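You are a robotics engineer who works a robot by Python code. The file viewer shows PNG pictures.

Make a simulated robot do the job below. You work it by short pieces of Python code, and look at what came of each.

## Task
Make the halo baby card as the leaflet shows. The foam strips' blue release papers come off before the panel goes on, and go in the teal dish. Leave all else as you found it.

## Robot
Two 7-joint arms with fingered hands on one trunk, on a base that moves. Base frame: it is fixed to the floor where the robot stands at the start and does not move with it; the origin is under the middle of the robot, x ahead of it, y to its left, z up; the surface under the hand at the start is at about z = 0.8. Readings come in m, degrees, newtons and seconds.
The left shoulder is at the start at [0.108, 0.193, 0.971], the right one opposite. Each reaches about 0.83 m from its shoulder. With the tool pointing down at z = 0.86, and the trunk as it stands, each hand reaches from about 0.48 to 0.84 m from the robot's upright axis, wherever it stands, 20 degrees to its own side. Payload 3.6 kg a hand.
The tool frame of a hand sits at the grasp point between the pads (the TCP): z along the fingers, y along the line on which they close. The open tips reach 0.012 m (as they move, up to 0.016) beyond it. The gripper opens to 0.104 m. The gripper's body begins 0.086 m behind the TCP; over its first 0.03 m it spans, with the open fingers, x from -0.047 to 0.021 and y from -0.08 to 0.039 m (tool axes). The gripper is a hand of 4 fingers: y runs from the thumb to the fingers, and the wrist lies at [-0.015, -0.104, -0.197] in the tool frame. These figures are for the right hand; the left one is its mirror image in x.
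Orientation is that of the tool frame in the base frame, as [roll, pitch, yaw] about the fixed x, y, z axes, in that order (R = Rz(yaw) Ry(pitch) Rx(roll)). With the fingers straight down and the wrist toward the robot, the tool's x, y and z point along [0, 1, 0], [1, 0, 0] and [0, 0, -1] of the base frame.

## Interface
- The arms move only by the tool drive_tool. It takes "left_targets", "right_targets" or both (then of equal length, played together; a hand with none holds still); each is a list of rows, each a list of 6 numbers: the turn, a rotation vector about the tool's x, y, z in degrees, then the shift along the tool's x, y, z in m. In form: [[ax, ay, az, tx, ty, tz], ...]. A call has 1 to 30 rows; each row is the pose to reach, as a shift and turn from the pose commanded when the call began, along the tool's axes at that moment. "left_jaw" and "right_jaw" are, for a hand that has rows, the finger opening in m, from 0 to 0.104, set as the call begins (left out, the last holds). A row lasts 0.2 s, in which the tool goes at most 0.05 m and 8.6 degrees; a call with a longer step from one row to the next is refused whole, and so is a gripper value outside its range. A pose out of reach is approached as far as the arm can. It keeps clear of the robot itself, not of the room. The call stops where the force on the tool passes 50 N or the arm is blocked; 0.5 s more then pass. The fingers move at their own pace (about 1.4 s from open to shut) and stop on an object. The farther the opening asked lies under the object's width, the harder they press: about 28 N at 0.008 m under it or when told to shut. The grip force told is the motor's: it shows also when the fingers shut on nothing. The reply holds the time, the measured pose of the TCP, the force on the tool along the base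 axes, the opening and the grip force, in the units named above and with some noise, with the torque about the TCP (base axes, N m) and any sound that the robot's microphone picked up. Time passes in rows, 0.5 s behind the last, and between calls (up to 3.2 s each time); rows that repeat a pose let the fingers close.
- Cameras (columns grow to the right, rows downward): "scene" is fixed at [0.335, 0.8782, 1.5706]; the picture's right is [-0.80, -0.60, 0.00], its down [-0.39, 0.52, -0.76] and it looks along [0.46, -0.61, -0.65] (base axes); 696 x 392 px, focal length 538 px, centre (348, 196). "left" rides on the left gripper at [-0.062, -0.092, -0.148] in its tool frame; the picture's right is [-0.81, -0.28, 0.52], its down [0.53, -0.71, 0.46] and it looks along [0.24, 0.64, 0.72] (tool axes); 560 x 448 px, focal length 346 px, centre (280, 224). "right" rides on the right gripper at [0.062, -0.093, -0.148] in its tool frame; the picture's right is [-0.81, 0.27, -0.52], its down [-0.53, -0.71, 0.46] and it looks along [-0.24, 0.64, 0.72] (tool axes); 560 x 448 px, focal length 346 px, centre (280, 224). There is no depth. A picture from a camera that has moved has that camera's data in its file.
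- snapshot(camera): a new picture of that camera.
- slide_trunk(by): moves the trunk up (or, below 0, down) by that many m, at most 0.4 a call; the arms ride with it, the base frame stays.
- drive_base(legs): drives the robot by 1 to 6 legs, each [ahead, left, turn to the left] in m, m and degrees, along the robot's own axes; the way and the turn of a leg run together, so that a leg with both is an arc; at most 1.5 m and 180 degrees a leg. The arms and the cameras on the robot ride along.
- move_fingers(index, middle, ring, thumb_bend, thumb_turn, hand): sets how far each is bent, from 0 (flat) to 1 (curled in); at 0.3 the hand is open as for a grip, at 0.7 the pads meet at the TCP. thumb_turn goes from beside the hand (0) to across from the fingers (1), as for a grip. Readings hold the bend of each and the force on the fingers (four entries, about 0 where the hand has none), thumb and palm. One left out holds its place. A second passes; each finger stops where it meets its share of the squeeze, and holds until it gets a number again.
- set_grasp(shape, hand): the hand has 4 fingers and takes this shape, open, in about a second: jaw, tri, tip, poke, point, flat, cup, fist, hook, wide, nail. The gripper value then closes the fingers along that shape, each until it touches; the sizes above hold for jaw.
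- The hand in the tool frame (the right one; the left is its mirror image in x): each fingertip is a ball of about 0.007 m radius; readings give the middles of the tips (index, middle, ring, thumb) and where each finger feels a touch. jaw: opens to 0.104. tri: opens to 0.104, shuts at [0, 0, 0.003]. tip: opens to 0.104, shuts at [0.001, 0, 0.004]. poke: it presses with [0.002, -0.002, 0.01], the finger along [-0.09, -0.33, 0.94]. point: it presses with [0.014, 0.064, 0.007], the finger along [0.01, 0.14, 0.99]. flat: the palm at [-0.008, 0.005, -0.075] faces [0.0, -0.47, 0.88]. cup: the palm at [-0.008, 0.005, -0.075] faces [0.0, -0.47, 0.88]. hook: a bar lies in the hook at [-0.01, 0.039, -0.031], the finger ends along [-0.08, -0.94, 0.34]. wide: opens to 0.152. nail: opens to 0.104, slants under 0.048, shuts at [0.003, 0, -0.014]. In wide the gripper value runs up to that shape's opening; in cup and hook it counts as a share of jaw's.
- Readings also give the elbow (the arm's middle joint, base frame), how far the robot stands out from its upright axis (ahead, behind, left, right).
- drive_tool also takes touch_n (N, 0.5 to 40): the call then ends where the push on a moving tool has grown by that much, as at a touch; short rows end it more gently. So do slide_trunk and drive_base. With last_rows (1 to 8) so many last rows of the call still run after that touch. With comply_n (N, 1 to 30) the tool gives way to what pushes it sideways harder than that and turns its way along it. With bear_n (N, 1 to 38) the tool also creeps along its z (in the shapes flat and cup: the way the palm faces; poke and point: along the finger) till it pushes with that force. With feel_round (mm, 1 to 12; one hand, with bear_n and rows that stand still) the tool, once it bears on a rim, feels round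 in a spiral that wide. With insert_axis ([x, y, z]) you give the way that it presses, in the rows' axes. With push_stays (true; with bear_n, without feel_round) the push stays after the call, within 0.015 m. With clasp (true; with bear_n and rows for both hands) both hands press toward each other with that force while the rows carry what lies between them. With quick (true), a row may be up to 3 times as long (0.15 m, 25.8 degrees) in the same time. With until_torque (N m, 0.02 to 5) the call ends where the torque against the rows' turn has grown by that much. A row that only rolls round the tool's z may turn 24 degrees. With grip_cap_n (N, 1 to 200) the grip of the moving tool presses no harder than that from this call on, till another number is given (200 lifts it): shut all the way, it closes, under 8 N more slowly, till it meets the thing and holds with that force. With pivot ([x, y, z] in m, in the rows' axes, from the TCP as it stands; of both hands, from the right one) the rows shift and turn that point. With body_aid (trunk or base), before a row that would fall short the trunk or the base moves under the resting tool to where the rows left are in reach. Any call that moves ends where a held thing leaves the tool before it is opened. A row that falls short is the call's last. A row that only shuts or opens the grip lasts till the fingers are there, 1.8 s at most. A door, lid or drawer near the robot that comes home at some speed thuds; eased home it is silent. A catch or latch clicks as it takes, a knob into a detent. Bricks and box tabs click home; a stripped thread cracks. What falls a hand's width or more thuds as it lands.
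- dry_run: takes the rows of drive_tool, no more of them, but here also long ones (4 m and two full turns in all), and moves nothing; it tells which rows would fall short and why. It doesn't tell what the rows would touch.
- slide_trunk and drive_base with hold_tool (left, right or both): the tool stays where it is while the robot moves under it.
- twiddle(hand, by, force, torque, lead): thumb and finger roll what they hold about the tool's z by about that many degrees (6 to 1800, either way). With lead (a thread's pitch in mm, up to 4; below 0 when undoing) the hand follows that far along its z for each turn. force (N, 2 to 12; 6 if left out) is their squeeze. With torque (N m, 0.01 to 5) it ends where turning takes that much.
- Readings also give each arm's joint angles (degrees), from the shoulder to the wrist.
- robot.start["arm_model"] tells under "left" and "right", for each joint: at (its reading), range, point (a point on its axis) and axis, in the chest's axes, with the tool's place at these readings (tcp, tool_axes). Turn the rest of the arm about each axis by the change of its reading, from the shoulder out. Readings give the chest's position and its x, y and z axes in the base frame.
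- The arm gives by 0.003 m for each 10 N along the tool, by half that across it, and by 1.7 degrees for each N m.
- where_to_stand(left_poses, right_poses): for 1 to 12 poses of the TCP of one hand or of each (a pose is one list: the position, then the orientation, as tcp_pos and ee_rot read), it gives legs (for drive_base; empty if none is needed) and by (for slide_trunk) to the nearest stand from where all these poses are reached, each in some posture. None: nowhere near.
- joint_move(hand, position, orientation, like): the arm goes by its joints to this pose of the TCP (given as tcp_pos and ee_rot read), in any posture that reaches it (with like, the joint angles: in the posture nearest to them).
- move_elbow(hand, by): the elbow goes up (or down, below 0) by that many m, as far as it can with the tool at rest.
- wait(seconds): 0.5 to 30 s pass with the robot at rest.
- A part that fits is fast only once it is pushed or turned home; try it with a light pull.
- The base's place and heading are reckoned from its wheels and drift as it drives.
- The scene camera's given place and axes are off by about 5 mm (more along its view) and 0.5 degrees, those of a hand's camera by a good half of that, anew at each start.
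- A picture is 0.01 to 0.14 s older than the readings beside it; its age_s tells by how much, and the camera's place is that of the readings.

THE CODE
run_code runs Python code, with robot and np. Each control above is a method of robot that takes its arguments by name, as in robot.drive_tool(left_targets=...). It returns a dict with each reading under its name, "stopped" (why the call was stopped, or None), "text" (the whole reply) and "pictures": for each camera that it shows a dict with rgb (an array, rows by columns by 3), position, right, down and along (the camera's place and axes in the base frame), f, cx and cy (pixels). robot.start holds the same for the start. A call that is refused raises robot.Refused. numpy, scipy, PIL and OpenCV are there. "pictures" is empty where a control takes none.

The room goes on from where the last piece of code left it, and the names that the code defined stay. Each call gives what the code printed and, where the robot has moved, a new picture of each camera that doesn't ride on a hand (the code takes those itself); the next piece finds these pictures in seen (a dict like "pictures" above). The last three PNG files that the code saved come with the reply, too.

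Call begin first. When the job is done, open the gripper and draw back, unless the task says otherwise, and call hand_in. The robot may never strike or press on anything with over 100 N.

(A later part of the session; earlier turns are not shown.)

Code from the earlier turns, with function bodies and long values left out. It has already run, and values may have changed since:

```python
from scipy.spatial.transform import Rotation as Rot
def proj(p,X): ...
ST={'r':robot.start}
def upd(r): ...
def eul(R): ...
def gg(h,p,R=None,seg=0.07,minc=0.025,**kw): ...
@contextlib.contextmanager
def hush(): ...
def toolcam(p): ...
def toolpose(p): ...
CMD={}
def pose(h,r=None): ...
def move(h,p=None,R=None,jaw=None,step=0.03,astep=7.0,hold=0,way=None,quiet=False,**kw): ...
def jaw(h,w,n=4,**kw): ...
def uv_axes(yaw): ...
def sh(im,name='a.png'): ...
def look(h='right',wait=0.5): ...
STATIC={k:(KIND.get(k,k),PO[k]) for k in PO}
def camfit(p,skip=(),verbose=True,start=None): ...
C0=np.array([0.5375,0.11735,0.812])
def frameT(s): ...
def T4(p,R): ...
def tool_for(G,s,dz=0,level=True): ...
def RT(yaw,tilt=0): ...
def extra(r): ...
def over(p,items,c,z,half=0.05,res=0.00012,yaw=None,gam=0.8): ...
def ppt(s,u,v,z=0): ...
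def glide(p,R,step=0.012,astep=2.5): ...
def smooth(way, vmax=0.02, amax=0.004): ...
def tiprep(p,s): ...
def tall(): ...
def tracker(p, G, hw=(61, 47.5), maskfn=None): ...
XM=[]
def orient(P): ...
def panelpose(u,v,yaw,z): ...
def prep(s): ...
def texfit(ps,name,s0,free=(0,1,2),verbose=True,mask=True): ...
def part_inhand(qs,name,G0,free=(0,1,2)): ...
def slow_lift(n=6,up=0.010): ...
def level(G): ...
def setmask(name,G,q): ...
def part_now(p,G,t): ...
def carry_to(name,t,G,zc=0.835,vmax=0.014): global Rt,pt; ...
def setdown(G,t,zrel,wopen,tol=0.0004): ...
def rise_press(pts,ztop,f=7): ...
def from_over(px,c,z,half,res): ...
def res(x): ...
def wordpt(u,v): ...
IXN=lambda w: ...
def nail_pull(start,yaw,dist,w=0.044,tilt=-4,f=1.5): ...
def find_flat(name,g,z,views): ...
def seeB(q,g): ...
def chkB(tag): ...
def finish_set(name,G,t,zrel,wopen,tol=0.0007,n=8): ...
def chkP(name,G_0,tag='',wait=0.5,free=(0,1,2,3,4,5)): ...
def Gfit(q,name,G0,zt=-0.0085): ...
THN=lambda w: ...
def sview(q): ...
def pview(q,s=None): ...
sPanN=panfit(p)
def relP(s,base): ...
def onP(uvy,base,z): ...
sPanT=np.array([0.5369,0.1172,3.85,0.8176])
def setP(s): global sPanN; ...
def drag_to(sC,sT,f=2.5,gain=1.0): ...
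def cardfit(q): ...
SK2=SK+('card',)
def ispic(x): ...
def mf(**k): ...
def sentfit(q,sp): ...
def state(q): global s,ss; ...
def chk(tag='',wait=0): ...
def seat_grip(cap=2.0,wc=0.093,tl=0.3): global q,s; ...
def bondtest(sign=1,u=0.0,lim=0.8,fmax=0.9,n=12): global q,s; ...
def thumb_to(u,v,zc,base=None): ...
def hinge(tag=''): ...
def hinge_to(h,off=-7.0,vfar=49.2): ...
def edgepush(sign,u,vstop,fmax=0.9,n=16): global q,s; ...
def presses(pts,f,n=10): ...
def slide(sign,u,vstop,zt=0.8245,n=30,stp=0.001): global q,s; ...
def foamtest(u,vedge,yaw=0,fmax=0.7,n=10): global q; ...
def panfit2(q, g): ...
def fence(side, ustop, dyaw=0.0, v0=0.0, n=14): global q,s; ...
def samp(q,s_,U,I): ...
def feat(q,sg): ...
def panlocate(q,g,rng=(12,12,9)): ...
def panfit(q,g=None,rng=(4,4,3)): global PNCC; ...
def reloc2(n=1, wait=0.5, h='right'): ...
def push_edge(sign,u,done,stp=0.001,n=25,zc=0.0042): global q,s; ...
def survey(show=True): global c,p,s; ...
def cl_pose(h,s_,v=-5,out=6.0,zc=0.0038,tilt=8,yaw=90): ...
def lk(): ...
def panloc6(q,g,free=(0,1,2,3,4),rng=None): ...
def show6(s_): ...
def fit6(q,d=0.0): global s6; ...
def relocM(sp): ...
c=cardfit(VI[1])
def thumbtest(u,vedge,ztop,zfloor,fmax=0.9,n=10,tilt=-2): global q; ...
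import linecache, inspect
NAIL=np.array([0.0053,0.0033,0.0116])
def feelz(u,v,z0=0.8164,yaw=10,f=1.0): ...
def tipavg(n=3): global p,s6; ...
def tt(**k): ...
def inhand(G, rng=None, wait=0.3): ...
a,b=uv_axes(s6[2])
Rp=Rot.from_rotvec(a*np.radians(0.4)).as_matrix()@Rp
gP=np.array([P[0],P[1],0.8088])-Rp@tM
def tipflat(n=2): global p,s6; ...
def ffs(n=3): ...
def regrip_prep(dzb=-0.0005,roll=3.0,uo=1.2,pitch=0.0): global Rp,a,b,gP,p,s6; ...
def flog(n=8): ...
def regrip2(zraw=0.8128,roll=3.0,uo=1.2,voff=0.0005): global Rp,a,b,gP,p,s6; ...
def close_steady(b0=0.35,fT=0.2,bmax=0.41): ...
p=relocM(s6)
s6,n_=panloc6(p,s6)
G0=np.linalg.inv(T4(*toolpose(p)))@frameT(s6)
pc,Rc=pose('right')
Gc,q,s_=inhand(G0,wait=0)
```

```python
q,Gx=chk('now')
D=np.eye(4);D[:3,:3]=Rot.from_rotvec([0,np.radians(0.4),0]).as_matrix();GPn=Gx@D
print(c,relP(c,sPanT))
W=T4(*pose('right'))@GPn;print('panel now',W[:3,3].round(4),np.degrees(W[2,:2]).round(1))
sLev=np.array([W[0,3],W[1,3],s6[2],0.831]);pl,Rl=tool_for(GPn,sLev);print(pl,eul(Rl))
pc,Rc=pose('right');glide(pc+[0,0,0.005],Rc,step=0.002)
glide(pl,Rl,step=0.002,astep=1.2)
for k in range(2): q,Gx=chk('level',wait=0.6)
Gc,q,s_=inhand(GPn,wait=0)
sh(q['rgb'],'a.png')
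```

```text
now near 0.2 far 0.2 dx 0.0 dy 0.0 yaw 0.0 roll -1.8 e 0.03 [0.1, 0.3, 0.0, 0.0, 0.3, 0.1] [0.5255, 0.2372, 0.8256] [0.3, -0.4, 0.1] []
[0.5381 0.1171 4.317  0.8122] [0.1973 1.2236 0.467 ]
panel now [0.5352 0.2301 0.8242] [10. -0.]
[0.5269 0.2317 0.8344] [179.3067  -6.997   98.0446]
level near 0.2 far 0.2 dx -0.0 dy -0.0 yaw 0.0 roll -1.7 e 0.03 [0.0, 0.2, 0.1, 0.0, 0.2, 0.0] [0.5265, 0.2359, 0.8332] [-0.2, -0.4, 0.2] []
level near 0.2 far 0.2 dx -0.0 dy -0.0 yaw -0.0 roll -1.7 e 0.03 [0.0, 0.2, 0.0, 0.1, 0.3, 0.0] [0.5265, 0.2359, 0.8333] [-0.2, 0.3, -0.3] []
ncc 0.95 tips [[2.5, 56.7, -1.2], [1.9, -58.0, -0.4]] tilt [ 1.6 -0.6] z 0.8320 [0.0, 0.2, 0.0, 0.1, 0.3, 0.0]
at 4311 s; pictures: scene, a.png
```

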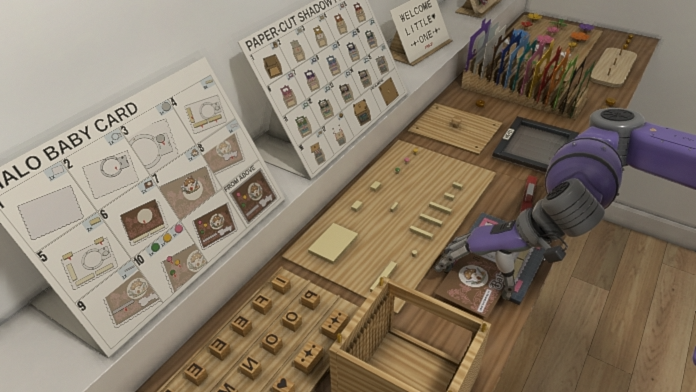

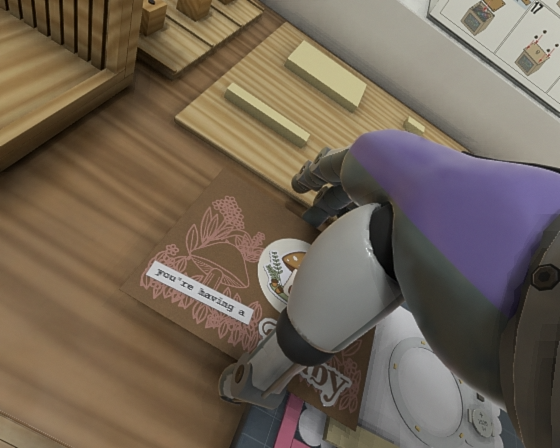

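```python
sTgt=np.array([c[0],c[1],c[2],0.8176])
ptP,RtP=tool_for(GPn,sTgt);print(ptP,eul(RtP))
smooth([(ptP+[0,0,0.0134],RtP)],vmax=0.008)
q,Gx=chk('over',0.5)
cnP=np.array([[-1,-1],[1,-1],[1,1],[-1,1]])*[0.0645,0.0508]
def relocH():
    q=look();XM[:]=[proj(toolcam(q),GPn[:3,3]+cnP@GPn[:3,:2].T),[(215,375),(245,340),(330,330),(290,410),(240,410)]]
    q=camfit(q,(),True);XM[:]=[]
    a_,A=toolpose(q);pc,Rc=pose('right');CMD['right']=(a_,Rc@Rot.from_rotvec(0.6*Rot.from_matrix(Rc.T@A).as_rotvec()).as_matrix());return q
def pnow(p):
    W=T4(*toolpose(p))@GPn;T=np.linalg.inv(frameT(sTgt))@W
    print('panel/card u %.2f v %.2f yaw %.2f top %.4f tilt u %.2f v %.2f'%(T[0,3]*1000,T[1,3]*1000,np.degrees(np.arctan2(T[1,0],T[0,0])),W[2,3],np.degrees(W[2,0]),np.degrees(W[2,1])));return T
print(STATIC['card'],c)
STATIC['card']=('card',np.array(c))
p=relocH();pnow(p)
sh(p['rgb'],'a.png');sh(over(p,[STATIC['card'],STATIC['pinkc']],C0,0.8125,half=0.1,res=0.00022),'b.png')
```

```text
[0.5298 0.1185 0.821 ] [179.3067  -6.997   99.9687]
over near 0.2 far 0.2 dx -0.0 dy 0.0 yaw -0.0 roll -1.8 e 0.03 [0.1, 0.4, 0.1, 0.1, 0.3, 0.0] [0.5292, 0.1236, 0.834] [-0.3, 0.3, -0.5] []
('card', array([0.5381, 0.1171, 4.317 , 0.8122])) [0.5381 0.1171 4.317  0.8122]
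camfit n 340 d [-0.11 -0.58  2.43 -0.16 -1.1   0.71] sd [0.18 0.23 0.26] tool [0.5316 0.1191 0.8343] cmd [0.5296 0.119  0.8343]
panel/card u -0.48 v 1.91 yaw 0.17 top 0.8310 tilt u 0.44 v -0.01
at 4316 s; pictures: scene, a.png, b.png
```

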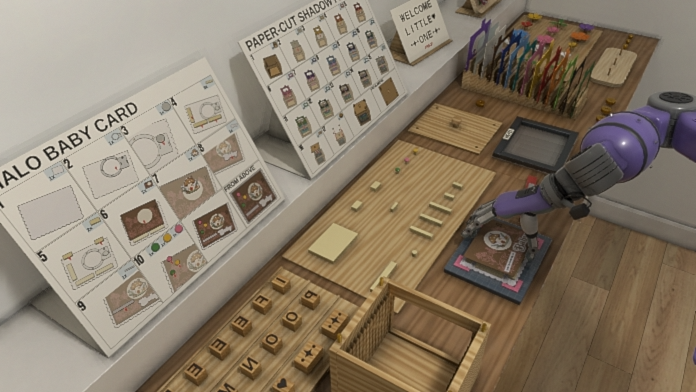

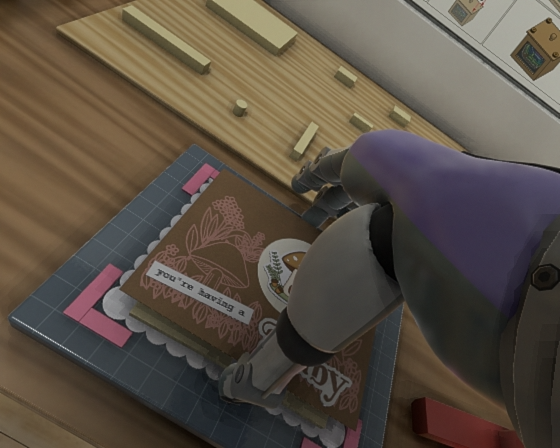

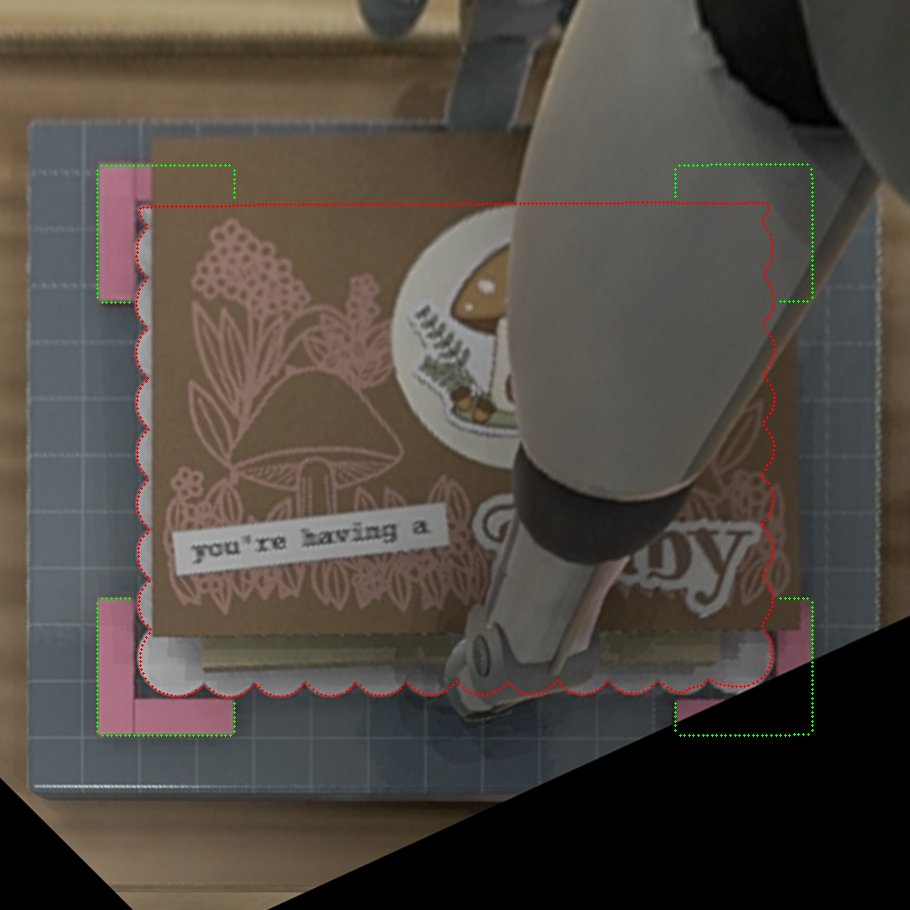

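```python
for dz in (0.010,0.0075):
    glide(ptP+[0,0,dz],RtP,step=0.002);p=relocH();T=pnow(p)
for k in range(6):
    pc,Rc=pose('right');d=frameT(sTgt)[:3,:3]@np.r_[T[:2,3],0]
    if k and np.abs(d).max()<0.0005: break
    glide(np.r_[(pc-0.75*d)[:2],ptP[2]+0.0055],RtP,step=0.001);p=relocH();T=pnow(p)
q,Gx=chk('low');Gc,q,s_=inhand(GPn,wait=0)
sh(p['rgb'],'a.png');sh(over(p,[STATIC['card'],STATIC['pinkc']],C0,0.8125,half=0.1,res=0.00022),'b.png')
```

```text
camfit n 354 d [ 0.4  -0.52  1.74  0.83  0.71  0.47] sd [0.17 0.22 0.21] tool [0.5297 0.1179 0.8313] cmd [0.5298 0.1185 0.831 ]
panel/card u 0.62 v -0.15 yaw -0.06 top 0.8279 tilt u -0.01 v 0.06
camfit n 355 d [ 0.73 -1.19  1.38  1.1  -1.16 -1.05] sd [0.17 0.22 0.23] tool [0.5297 0.118  0.829 ] cmd [0.5298 0.1185 0.8285]
panel/card u 0.47 v -0.14 yaw -0.06 top 0.8256 tilt u 0.09 v -0.02
camfit n 343 d [ 0.44 -0.97  1.46  1.66 -1.17 -0.28] sd [0.17 0.22 0.22] tool [0.5291 0.1189 0.8262] cmd [0.5297 0.1184 0.8265]
panel/card u -0.46 v -0.63 yaw -0.05 top 0.8228 tilt u 0.07 v 0.04
camfit n 407 d [-0.1  -0.38  1.43  0.91 -1.38 -0.47] sd [0.17 0.22 0.21] tool [0.5298 0.1179 0.8261] cmd [0.5296 0.1186 0.8265]
panel/card u 0.57 v -0.00 yaw -0.07 top 0.8227 tilt u 0.01 v 0.11
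camfit n 403 d [ 0.02 -0.51  1.38  0.88 -1.37 -0.46] sd [0.17 0.22 0.21] tool [0.5298 0.118  0.8261] cmd [0.5298 0.1184 0.8265]
panel/card u 0.53 v -0.01 yaw -0.06 top 0.8228 tilt u 0.00 v 0.12
camfit n 350 d [ 0.01 -1.07  1.84  1.75 -2.65  0.22] sd [0.17 0.22 0.22] tool [0.5299 0.1195 0.8263] cmd [0.5298 0.1184 0.8265]
panel/card u -1.02 v 0.23 yaw -0.10 top 0.8229 tilt u 0.03 v 0.02
camfit n 357 d [ 0.14 -1.22  1.23  1.91 -2.83 -0.21] sd [0.17 0.22 0.21] tool [0.5295 0.1183 0.8273] cmd [0.5298 0.1188 0.8265]
panel/card u 0.12 v -0.33 yaw 0.26 top 0.8238 tilt u -0.29 v -0.20
low near 0.2 far 0.2 dx -0.0 dy 0.0 yaw 0.0 roll -1.9 e 0.03 [0.0, 0.4, 0.0, 0.1, 0.4, 0.1] [0.5286, 0.1228, 0.8242] [-0.3, 0.4, 0.7] []
ncc 0.96 tips [[2.7, 57.0, -1.6], [1.9, -57.8, -1.1]] tilt [ 0.8 -0.8] z 0.8245 [0.0, 0.4, 0.0, 0.1, 0.4, 0.1]
at 4324 s; pictures: scene, a.png, b.png
```

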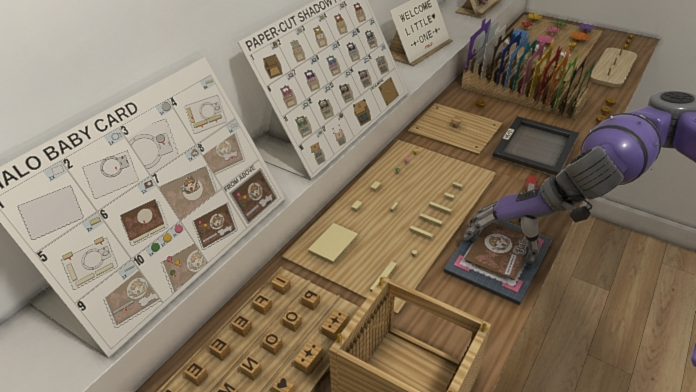

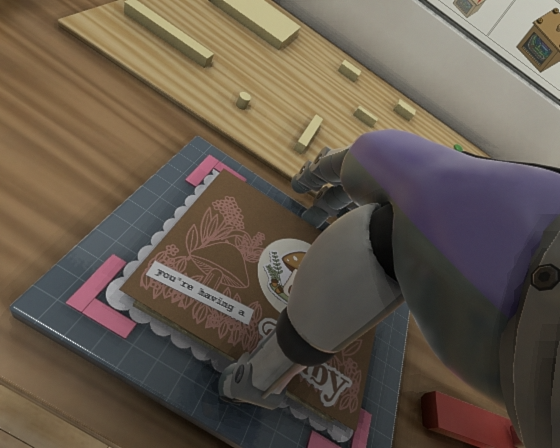

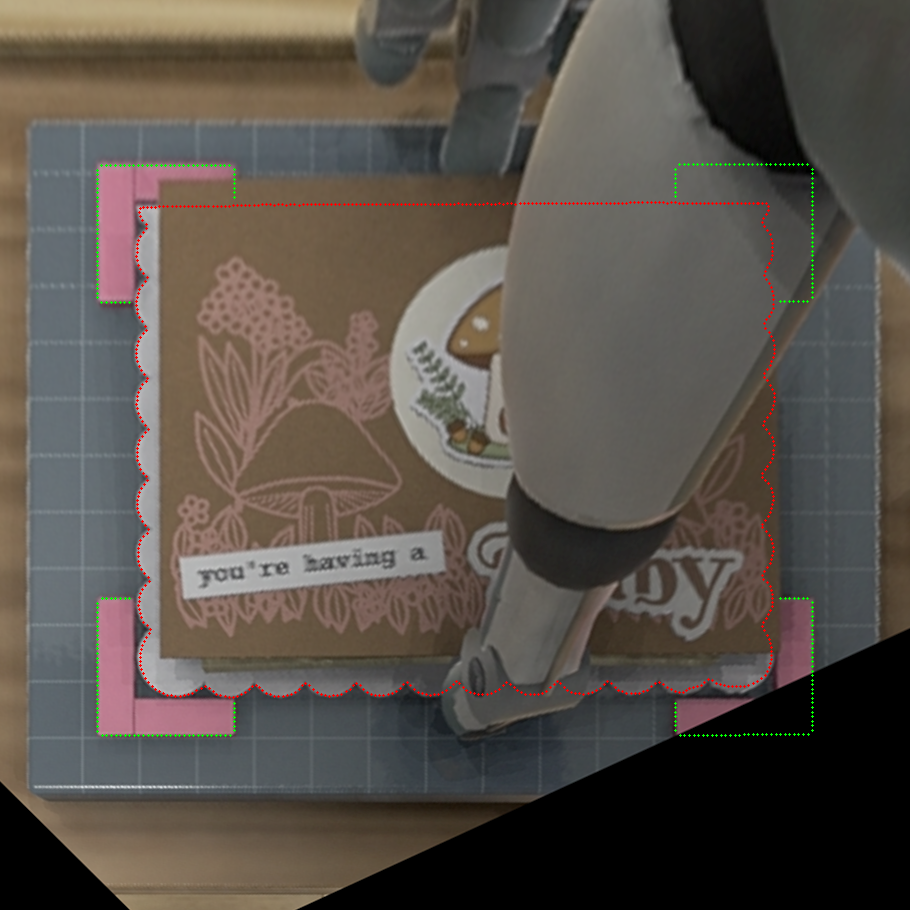

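```python
for k in range(5):
    pc,Rc=pose('right');d=frameT(sTgt)[:3,:3]@np.r_[T[:2,3],0]
    glide(np.r_[(pc-0.5*d)[:2],ptP[2]+0.0048],RtP,step=0.001);p=relocH();T=pnow(p);print(ST['r']['right_finger forces'])
    if np.abs(T[:2,3]).max()<0.0007: break
if np.abs(T[:2,3]).max()<0.0009:
    r=mf(middle=0.25,thumb_bend=0.355);tall();print(extra(r)[1:])
    q,Gx=chk('released',0.5)
    sh(q['rgb'],'a.png')
```

```text
camfit n 348 d [ 0.56 -0.79  1.95  0.28 -0.1  -0.21] sd [0.17 0.22 0.22] tool [0.5303 0.1191 0.8262] cmd [0.5296 0.1184 0.8258]
panel/card u -0.60 v 0.57 yaw 0.24 top 0.8228 tilt u -0.19 v -0.14
[0.0, 0.3, 0.0, 0.0, 0.4, 0.1]
w 0.1136 gf 0.0 ff [0.0, 0.1, 0.0, 0.0, 0.0, 0.0] F [0.6, 0.6, -0.8] 
 touch None 
 tips [[0.008, 0.0748, -0.0054], [-0.0109, 0.0681, 0.0028], [-0.0281, 0.0758, -0.0068], [0.0007, -0.0534, 0.0035]] None
[]
released near 6.7 far 6.1 dx -0.8 dy 0.3 yaw 0.1 roll -1.3 e 0.05 [0.0, 0.0, 0.0, 0.1, 0.0, 0.0] [0.5278, 0.1229, 0.8256] [0.1, 0.5, 0.9] []
at 4327 s; pictures: scene, a.png
```

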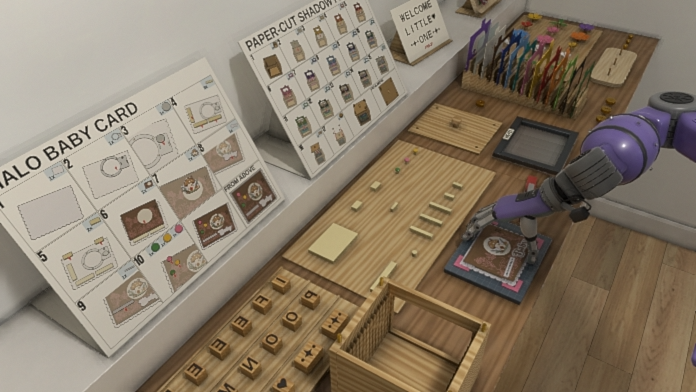

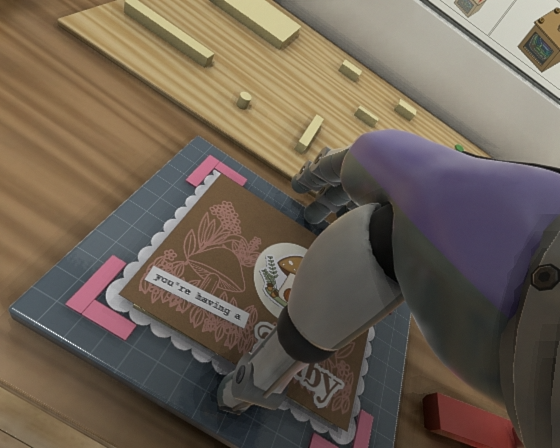

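```python
pc,Rc=pose('right');glide(pc+[0,0,0.035],Rc,step=0.006)
r=upd(robot.set_grasp(shape='poke',hand='right'));upd(robot.wait(seconds=1.5))
s=sTgt.copy();setP(s);SK=('panel','house','baby','sent');print(SK2)
survey()
```

```text
('panel', 'house', 'baby', 'sent', 'card')
panel [-0.29  1.67  0.6 ] ncc 0.99 card [0.08 1.18 0.38] panel/card [-0.37  0.5   0.21]
at 4333 s; pictures: scene, a.png
```

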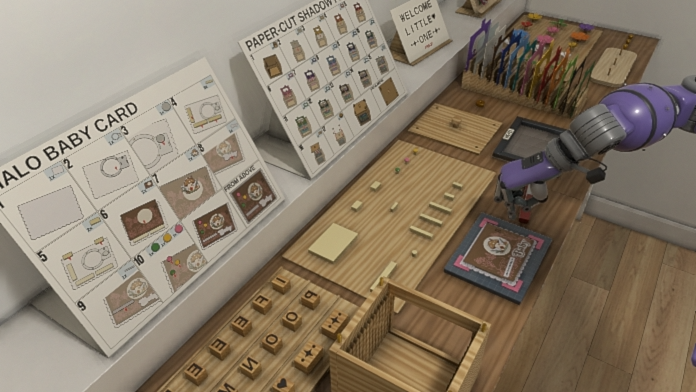

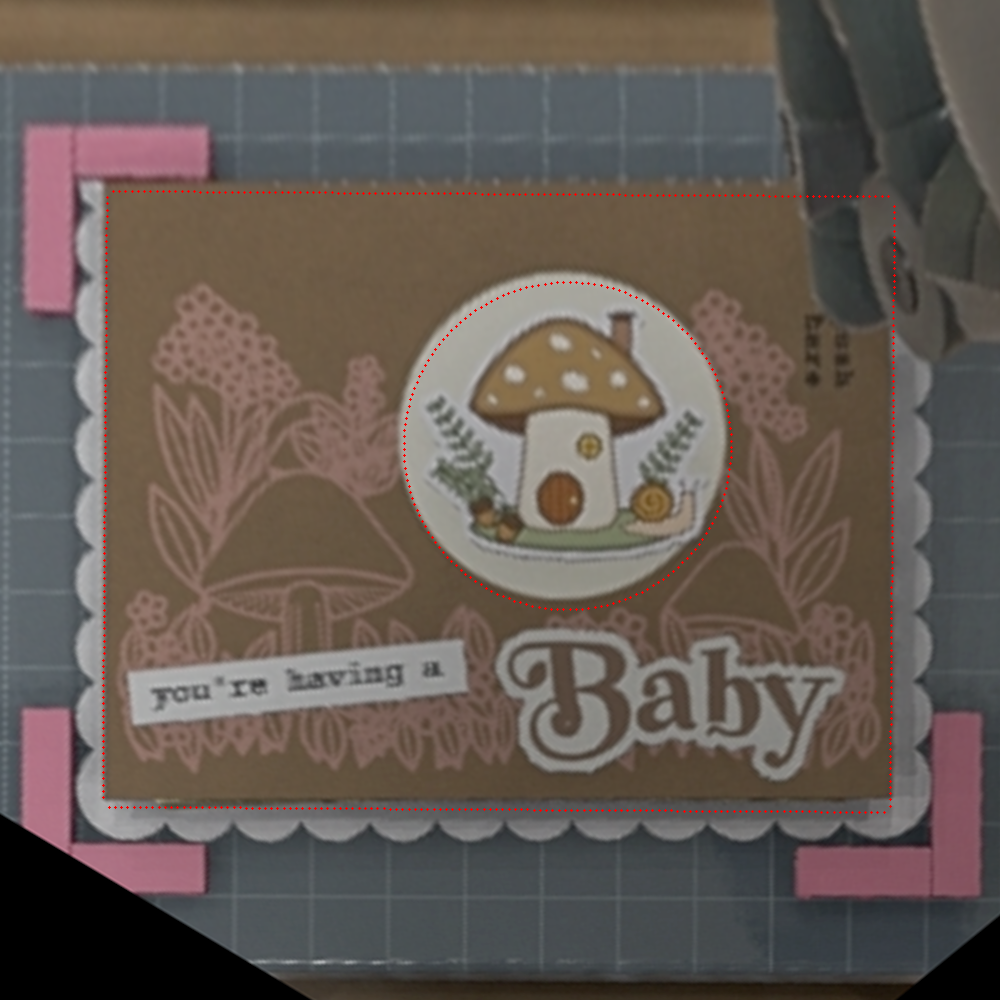

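```python
def poke(u,v,z0=0.8176,f=8,yaw=10,hold=3,base=None):
    R=RT(yaw);P=ppt(sPanN if base is None else base,u,v);g=np.array([P[0],P[1],z0])-R@NAIL
    with hush(): assert gg('right',g+[0,0,0.012],R,seg=0.1)
    reloc2();move('right',g+[0,0,0.003],R,step=0.003,quiet=True);reloc2()
    snd=[];dz=0.002
    while dz>-0.012:
        r=move('right',g+[0,0,dz],R,quiet=True);ff=r['right_finger forces'][0];snd+=extra(r)[1:]
        if ff>f*0.85 or r['stopped']: break
        dz-=0.001 if ff<f*0.6 else 0.0005
    F=[]
    for k in range(hold): r=upd(robot.wait(seconds=0.5));F.append(r['right_finger forces'][0]);snd+=extra(r)[1:]
    print((u,v),'dz %.1f'%(dz*1000),F,r['right_mean force'],r.get('right_touch'),snd)
    move('right',g+[0,0,0.012],R,step=0.003,quiet=True)
for u,v in [(-28,-41),(30,-40),(49.9,42),(-44.6,41),(-56,-0.5)]: poke(u,v)
survey()
```

```text
(-28, -41) dz -4.5 [7.8, 7.8, 7.9] [-1.98, -0.76, 8.14] [[0.0052, 0.0039, 0.011], None, None, None] []
(30, -40) dz -3.0 [7.9, 7.1, 8.3] [-1.12, -0.69, 8.26] [[0.005, 0.003, 0.0118], None, None, None] []
(49.9, 42) dz -4.5 [7.7, 7.7, 6.2] [0.67, -0.68, 6.51] [[0.0051, 0.0015, 0.0103], None, None, None] []
(-44.6, 41) dz -5.0 [7.6, 7.3, 6.3] [-0.17, 0.37, 6.23] [[0.0044, 0.0027, 0.0099], None, None, None] []
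(-56, -0.5) dz -4.5 [7.2, 3.0, 1.9] [0.66, -0.25, 2.0] [[0.0078, -0.009, 0.0065], None, None, None] []
panel [-0.57  1.55  0.53] ncc 0.99 card [0.06 1.1  0.43] panel/card [-0.63  0.46  0.09]
at 4386 s; pictures: scene, a.png
```

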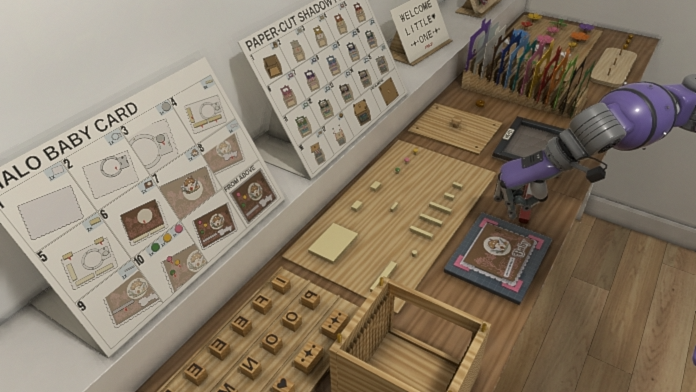

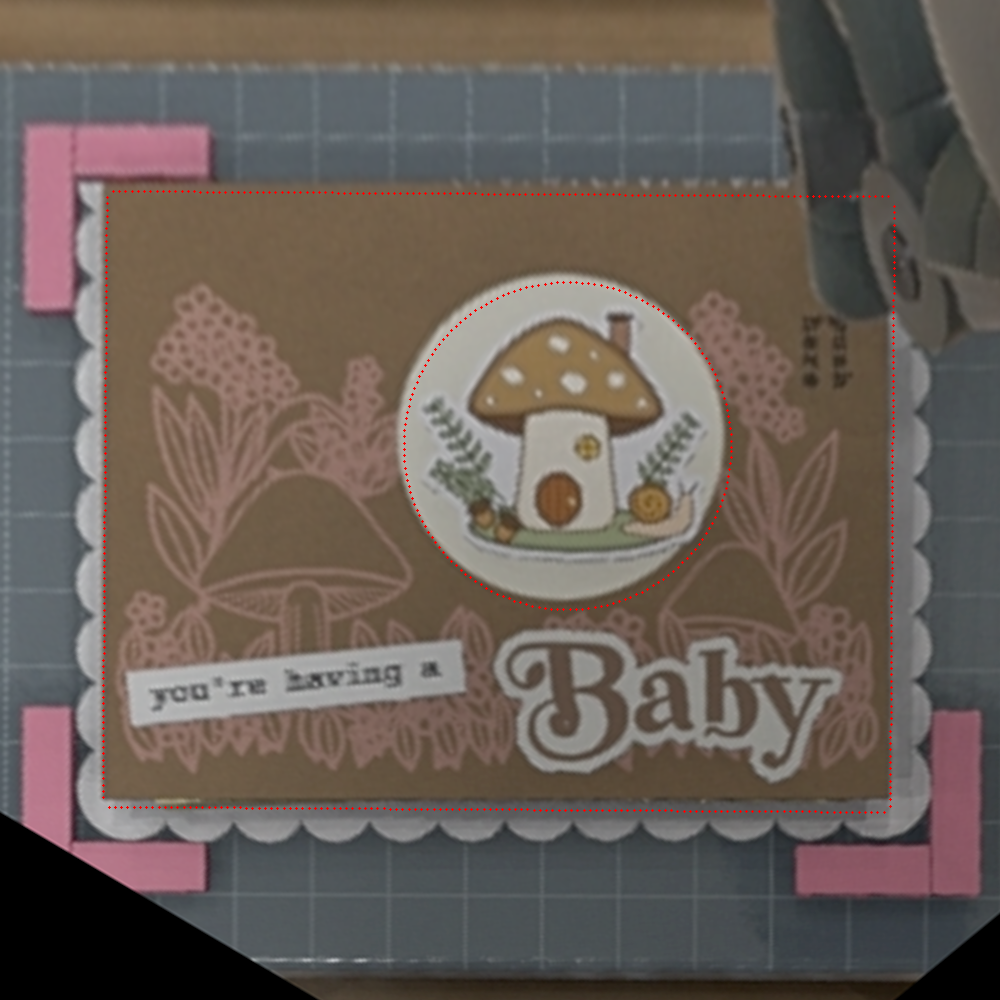

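```python
r=upd(robot.set_grasp(shape='tip',hand='right'));jaw('right',0.104,n=6,grip_cap_n=200);tall()
edgepush(-1,-2,-0.3)
```

```text
w 0.0948 gf 0.1 ff [0.1, 0.0, 0.1, 0.1, 0.0, 0.1] F [-0.5, 0.1, 0.0] 
 touch None 
 tips [[0.0001, 0.0591, 0.0023], [-0.0096, -0.0045, -0.048], [-0.0248, -0.0075, -0.0552], [0.0, -0.0602, 0.0018]] None
servo err mm [-0.3   0.37  0.01] its 2
panel/card [-0.9  0.4  0.2] card [-0.09  0.62  0.31] 0.1 0.0 [-0.9, 59.5, 2.5]
panel/card [-0.89  0.42  0.2 ] card [-0.1   0.6   0.31] 0.0 0.1 [-0.9, 59.5, 2.5]
panel/card [-0.85  0.45  0.23] card [-0.1   0.67  0.37] 0.0 0.1 [-1.8, 58.9, 2.5]
panel/card [-0.92  0.43  0.22] card [-0.06  0.59  0.31] 0.1 0.1 [-1.2, 58.1, 2.5]
panel/card [-0.9   0.45  0.23] card [-0.09  0.66  0.35] 0.1 0.1 [-0.9, 57.1, 2.2]
panel/card [-0.87  0.49  0.28] card [-0.08  0.63  0.32] 0.0 0.0 [-1.2, 56.9, 2.3]
panel/card [-0.83  0.1   0.41] card [-0.07  0.55  0.26] 0.0 0.0 [-1.5, 56.1, 2.8]
panel/card [-0.83  0.14  0.48] card [-0.05  0.56  0.26] 0.0 0.1 [-1.5, 56.0, 2.9]
panel/card [-0.72 -1.16  0.29] card [-0.1   0.67  0.35] 0.0 0.1 [-1.1, 56.4, 1.8]
after: panel/card [-0.56 -1.25  0.27] card [-0.07  0.51  0.24]
at 4423 s; pictures: scene
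```

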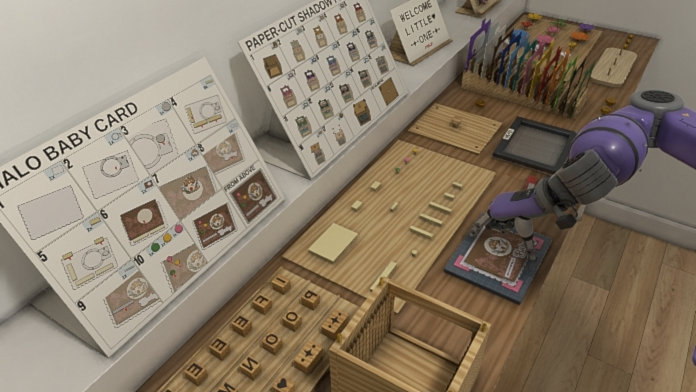

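```python
import os, glob
print(os.getcwd(),sorted([(f,os.path.getsize(f)) for f in glob.glob('*')])[:80])
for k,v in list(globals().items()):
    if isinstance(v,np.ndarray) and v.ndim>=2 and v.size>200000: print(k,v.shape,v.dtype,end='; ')
print()
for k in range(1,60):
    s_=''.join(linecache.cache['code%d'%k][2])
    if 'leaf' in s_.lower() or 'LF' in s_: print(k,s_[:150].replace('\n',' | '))
```

```text
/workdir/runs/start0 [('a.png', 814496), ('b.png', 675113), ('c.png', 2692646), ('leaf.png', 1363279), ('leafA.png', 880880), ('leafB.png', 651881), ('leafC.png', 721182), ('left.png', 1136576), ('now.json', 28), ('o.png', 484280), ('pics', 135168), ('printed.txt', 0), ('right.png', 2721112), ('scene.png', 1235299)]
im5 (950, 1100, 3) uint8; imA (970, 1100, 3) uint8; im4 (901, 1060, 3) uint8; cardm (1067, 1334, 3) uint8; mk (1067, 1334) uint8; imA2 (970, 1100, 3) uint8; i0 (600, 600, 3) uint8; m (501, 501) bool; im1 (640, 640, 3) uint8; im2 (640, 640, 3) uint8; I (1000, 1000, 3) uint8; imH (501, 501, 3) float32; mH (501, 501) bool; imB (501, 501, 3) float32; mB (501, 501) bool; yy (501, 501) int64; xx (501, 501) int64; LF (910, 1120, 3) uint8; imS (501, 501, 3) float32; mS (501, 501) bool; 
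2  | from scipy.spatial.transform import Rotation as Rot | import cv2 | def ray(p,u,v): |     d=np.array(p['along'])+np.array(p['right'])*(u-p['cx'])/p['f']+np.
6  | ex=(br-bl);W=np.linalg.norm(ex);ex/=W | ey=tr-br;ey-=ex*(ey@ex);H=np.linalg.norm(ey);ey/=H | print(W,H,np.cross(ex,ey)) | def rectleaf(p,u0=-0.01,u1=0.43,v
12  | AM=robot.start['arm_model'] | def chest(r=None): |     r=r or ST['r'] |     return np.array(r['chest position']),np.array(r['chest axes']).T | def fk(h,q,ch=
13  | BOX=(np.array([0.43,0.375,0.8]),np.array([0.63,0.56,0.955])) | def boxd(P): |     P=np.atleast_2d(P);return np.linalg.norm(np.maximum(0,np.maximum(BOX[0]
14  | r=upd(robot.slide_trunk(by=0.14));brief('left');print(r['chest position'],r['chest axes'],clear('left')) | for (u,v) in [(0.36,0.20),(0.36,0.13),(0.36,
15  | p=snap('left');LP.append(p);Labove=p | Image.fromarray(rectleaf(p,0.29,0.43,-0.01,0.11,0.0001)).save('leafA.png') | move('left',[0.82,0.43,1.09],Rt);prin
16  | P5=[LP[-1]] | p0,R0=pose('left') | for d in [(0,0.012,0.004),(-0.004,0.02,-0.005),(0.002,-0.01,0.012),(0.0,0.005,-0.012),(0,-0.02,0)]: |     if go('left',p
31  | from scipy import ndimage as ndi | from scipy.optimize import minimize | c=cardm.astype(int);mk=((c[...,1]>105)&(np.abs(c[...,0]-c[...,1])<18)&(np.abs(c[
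at 4423 s; pictures: none, as the robot has not moved
```

View /workdir/runs/start0/leaf.png

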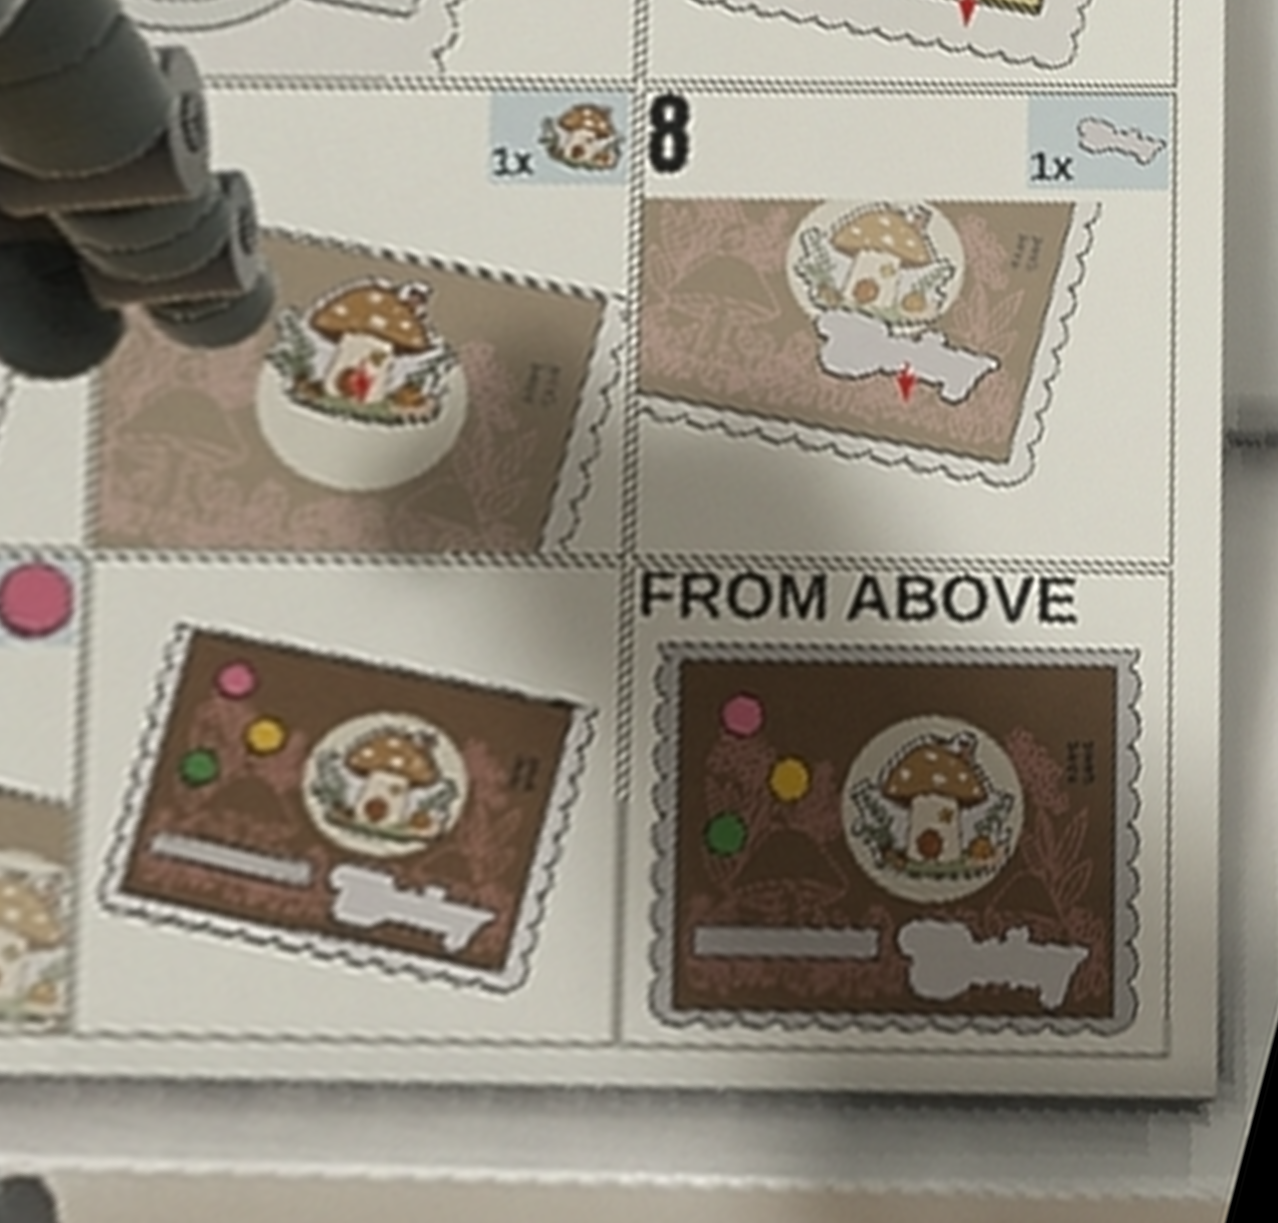

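View /workdir/runs/start0/leafA.png

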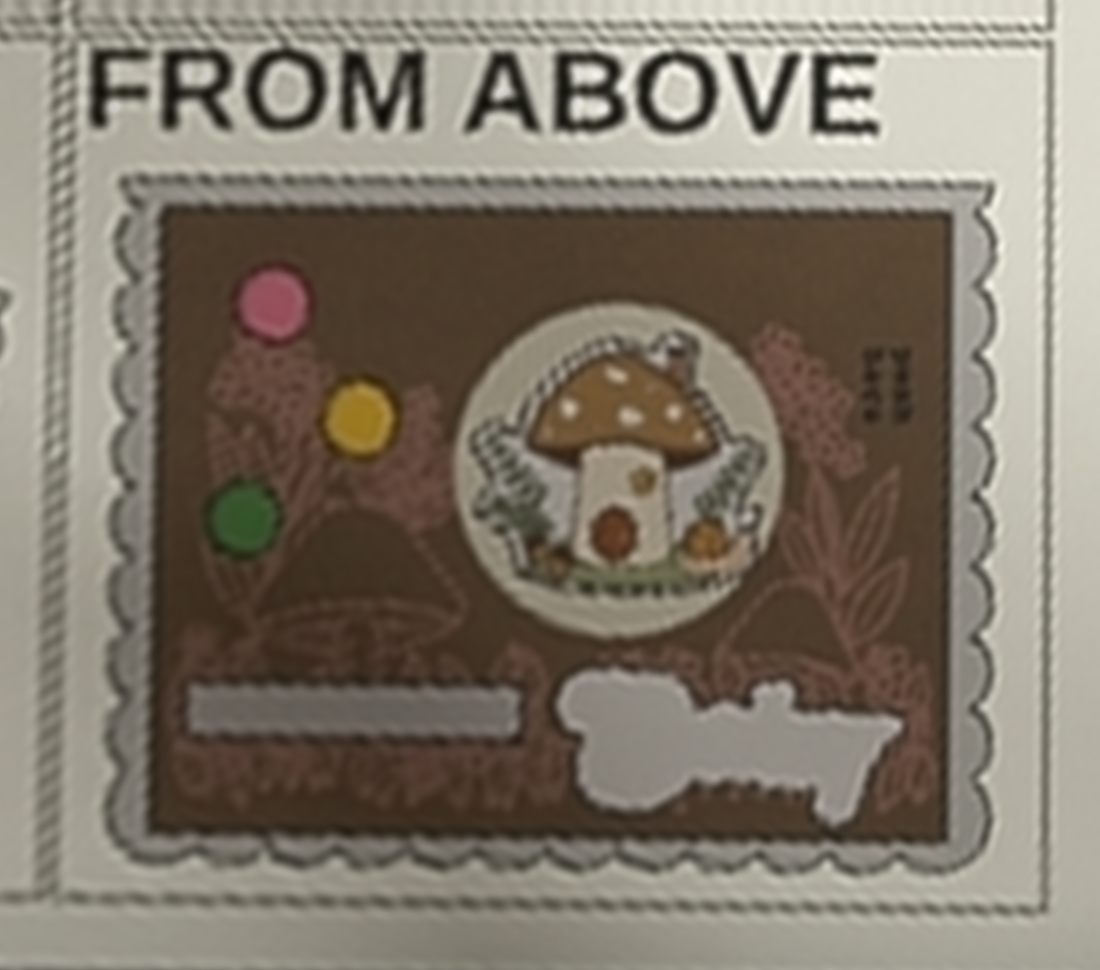

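View /workdir/runs/start0/leafB.png

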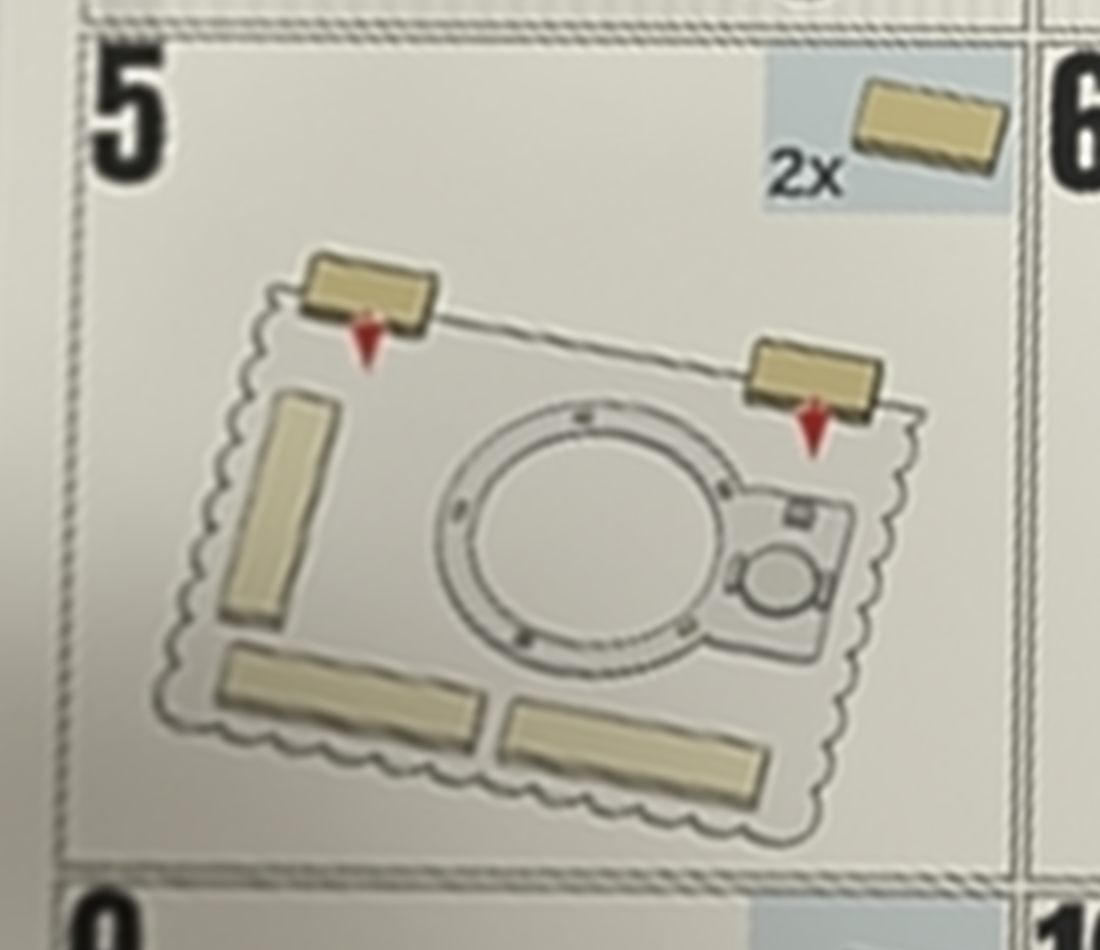

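View /workdir/runs/start0/leafC.png

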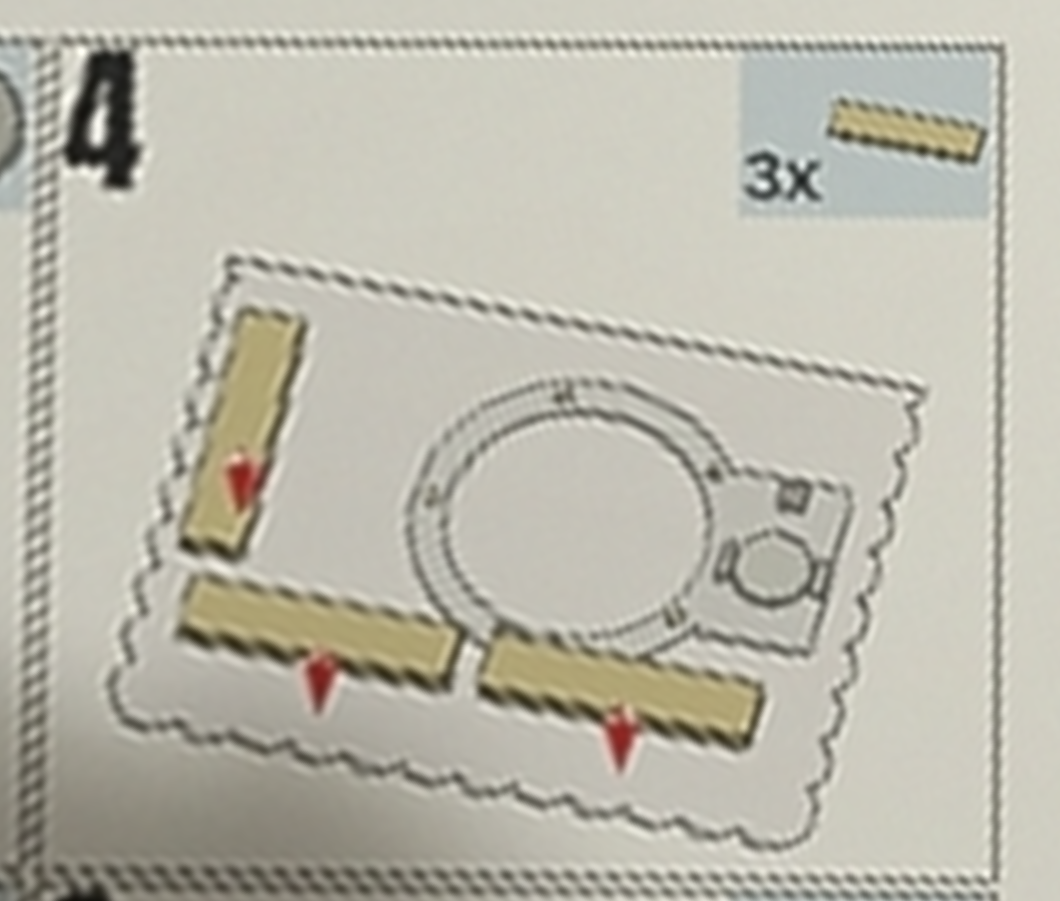

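```python
import re
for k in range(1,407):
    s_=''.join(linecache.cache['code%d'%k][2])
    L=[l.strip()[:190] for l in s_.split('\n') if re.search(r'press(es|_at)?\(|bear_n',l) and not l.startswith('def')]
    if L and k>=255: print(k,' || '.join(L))
print()
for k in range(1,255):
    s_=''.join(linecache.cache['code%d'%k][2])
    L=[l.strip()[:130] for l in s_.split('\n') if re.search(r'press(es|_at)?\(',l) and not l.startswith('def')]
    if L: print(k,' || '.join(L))
```

```text
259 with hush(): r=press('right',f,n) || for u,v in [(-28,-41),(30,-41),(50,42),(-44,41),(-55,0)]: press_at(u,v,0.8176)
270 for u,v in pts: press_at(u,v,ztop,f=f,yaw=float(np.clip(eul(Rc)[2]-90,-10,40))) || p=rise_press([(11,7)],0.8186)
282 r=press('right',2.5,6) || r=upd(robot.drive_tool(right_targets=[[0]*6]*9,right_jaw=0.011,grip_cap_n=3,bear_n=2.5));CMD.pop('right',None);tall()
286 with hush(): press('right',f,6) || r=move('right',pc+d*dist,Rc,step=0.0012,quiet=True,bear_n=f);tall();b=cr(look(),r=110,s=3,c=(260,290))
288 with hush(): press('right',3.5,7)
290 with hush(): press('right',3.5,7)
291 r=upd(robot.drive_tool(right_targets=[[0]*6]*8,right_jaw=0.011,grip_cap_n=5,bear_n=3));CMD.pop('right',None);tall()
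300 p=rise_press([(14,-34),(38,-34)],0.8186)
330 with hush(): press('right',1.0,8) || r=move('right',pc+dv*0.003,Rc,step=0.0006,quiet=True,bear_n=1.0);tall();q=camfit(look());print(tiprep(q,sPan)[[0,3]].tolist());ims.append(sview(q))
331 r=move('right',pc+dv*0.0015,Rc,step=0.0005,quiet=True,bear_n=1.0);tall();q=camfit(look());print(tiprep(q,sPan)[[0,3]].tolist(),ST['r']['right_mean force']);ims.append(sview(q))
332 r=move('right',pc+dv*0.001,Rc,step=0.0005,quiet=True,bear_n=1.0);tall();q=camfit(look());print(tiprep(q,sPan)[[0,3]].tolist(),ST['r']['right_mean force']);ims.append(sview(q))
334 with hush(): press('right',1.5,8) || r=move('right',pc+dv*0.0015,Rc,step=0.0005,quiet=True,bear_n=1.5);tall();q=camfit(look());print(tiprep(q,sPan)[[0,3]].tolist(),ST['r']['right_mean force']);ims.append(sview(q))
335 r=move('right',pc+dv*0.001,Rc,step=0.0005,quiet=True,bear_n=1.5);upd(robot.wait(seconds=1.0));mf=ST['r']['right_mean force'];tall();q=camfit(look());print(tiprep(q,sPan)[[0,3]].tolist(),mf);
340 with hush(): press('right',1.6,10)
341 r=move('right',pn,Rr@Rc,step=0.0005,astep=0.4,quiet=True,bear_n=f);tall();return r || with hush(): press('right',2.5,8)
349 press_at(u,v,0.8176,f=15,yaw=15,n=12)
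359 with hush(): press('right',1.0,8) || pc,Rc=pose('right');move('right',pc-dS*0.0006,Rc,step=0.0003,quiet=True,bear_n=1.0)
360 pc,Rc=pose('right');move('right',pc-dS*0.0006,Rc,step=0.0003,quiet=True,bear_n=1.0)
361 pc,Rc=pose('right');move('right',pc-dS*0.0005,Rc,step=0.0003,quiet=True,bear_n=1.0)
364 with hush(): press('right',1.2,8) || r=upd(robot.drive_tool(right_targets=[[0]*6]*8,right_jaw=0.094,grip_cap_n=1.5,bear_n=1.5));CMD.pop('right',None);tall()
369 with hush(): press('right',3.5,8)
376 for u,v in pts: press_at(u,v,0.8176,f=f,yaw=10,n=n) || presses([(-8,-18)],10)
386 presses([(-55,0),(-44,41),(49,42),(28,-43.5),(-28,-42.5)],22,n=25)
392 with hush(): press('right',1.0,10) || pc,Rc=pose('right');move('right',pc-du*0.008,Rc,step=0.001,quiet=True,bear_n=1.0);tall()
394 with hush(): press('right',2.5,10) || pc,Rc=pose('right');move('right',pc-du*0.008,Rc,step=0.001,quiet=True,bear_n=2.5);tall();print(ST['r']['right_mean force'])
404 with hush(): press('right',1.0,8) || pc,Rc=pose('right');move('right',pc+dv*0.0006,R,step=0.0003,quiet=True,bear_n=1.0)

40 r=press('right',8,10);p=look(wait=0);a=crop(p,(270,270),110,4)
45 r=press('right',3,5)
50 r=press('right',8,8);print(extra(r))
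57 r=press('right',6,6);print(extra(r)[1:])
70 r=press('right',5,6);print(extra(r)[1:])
at 4423 s; pictures: none, as the robot has not moved
```

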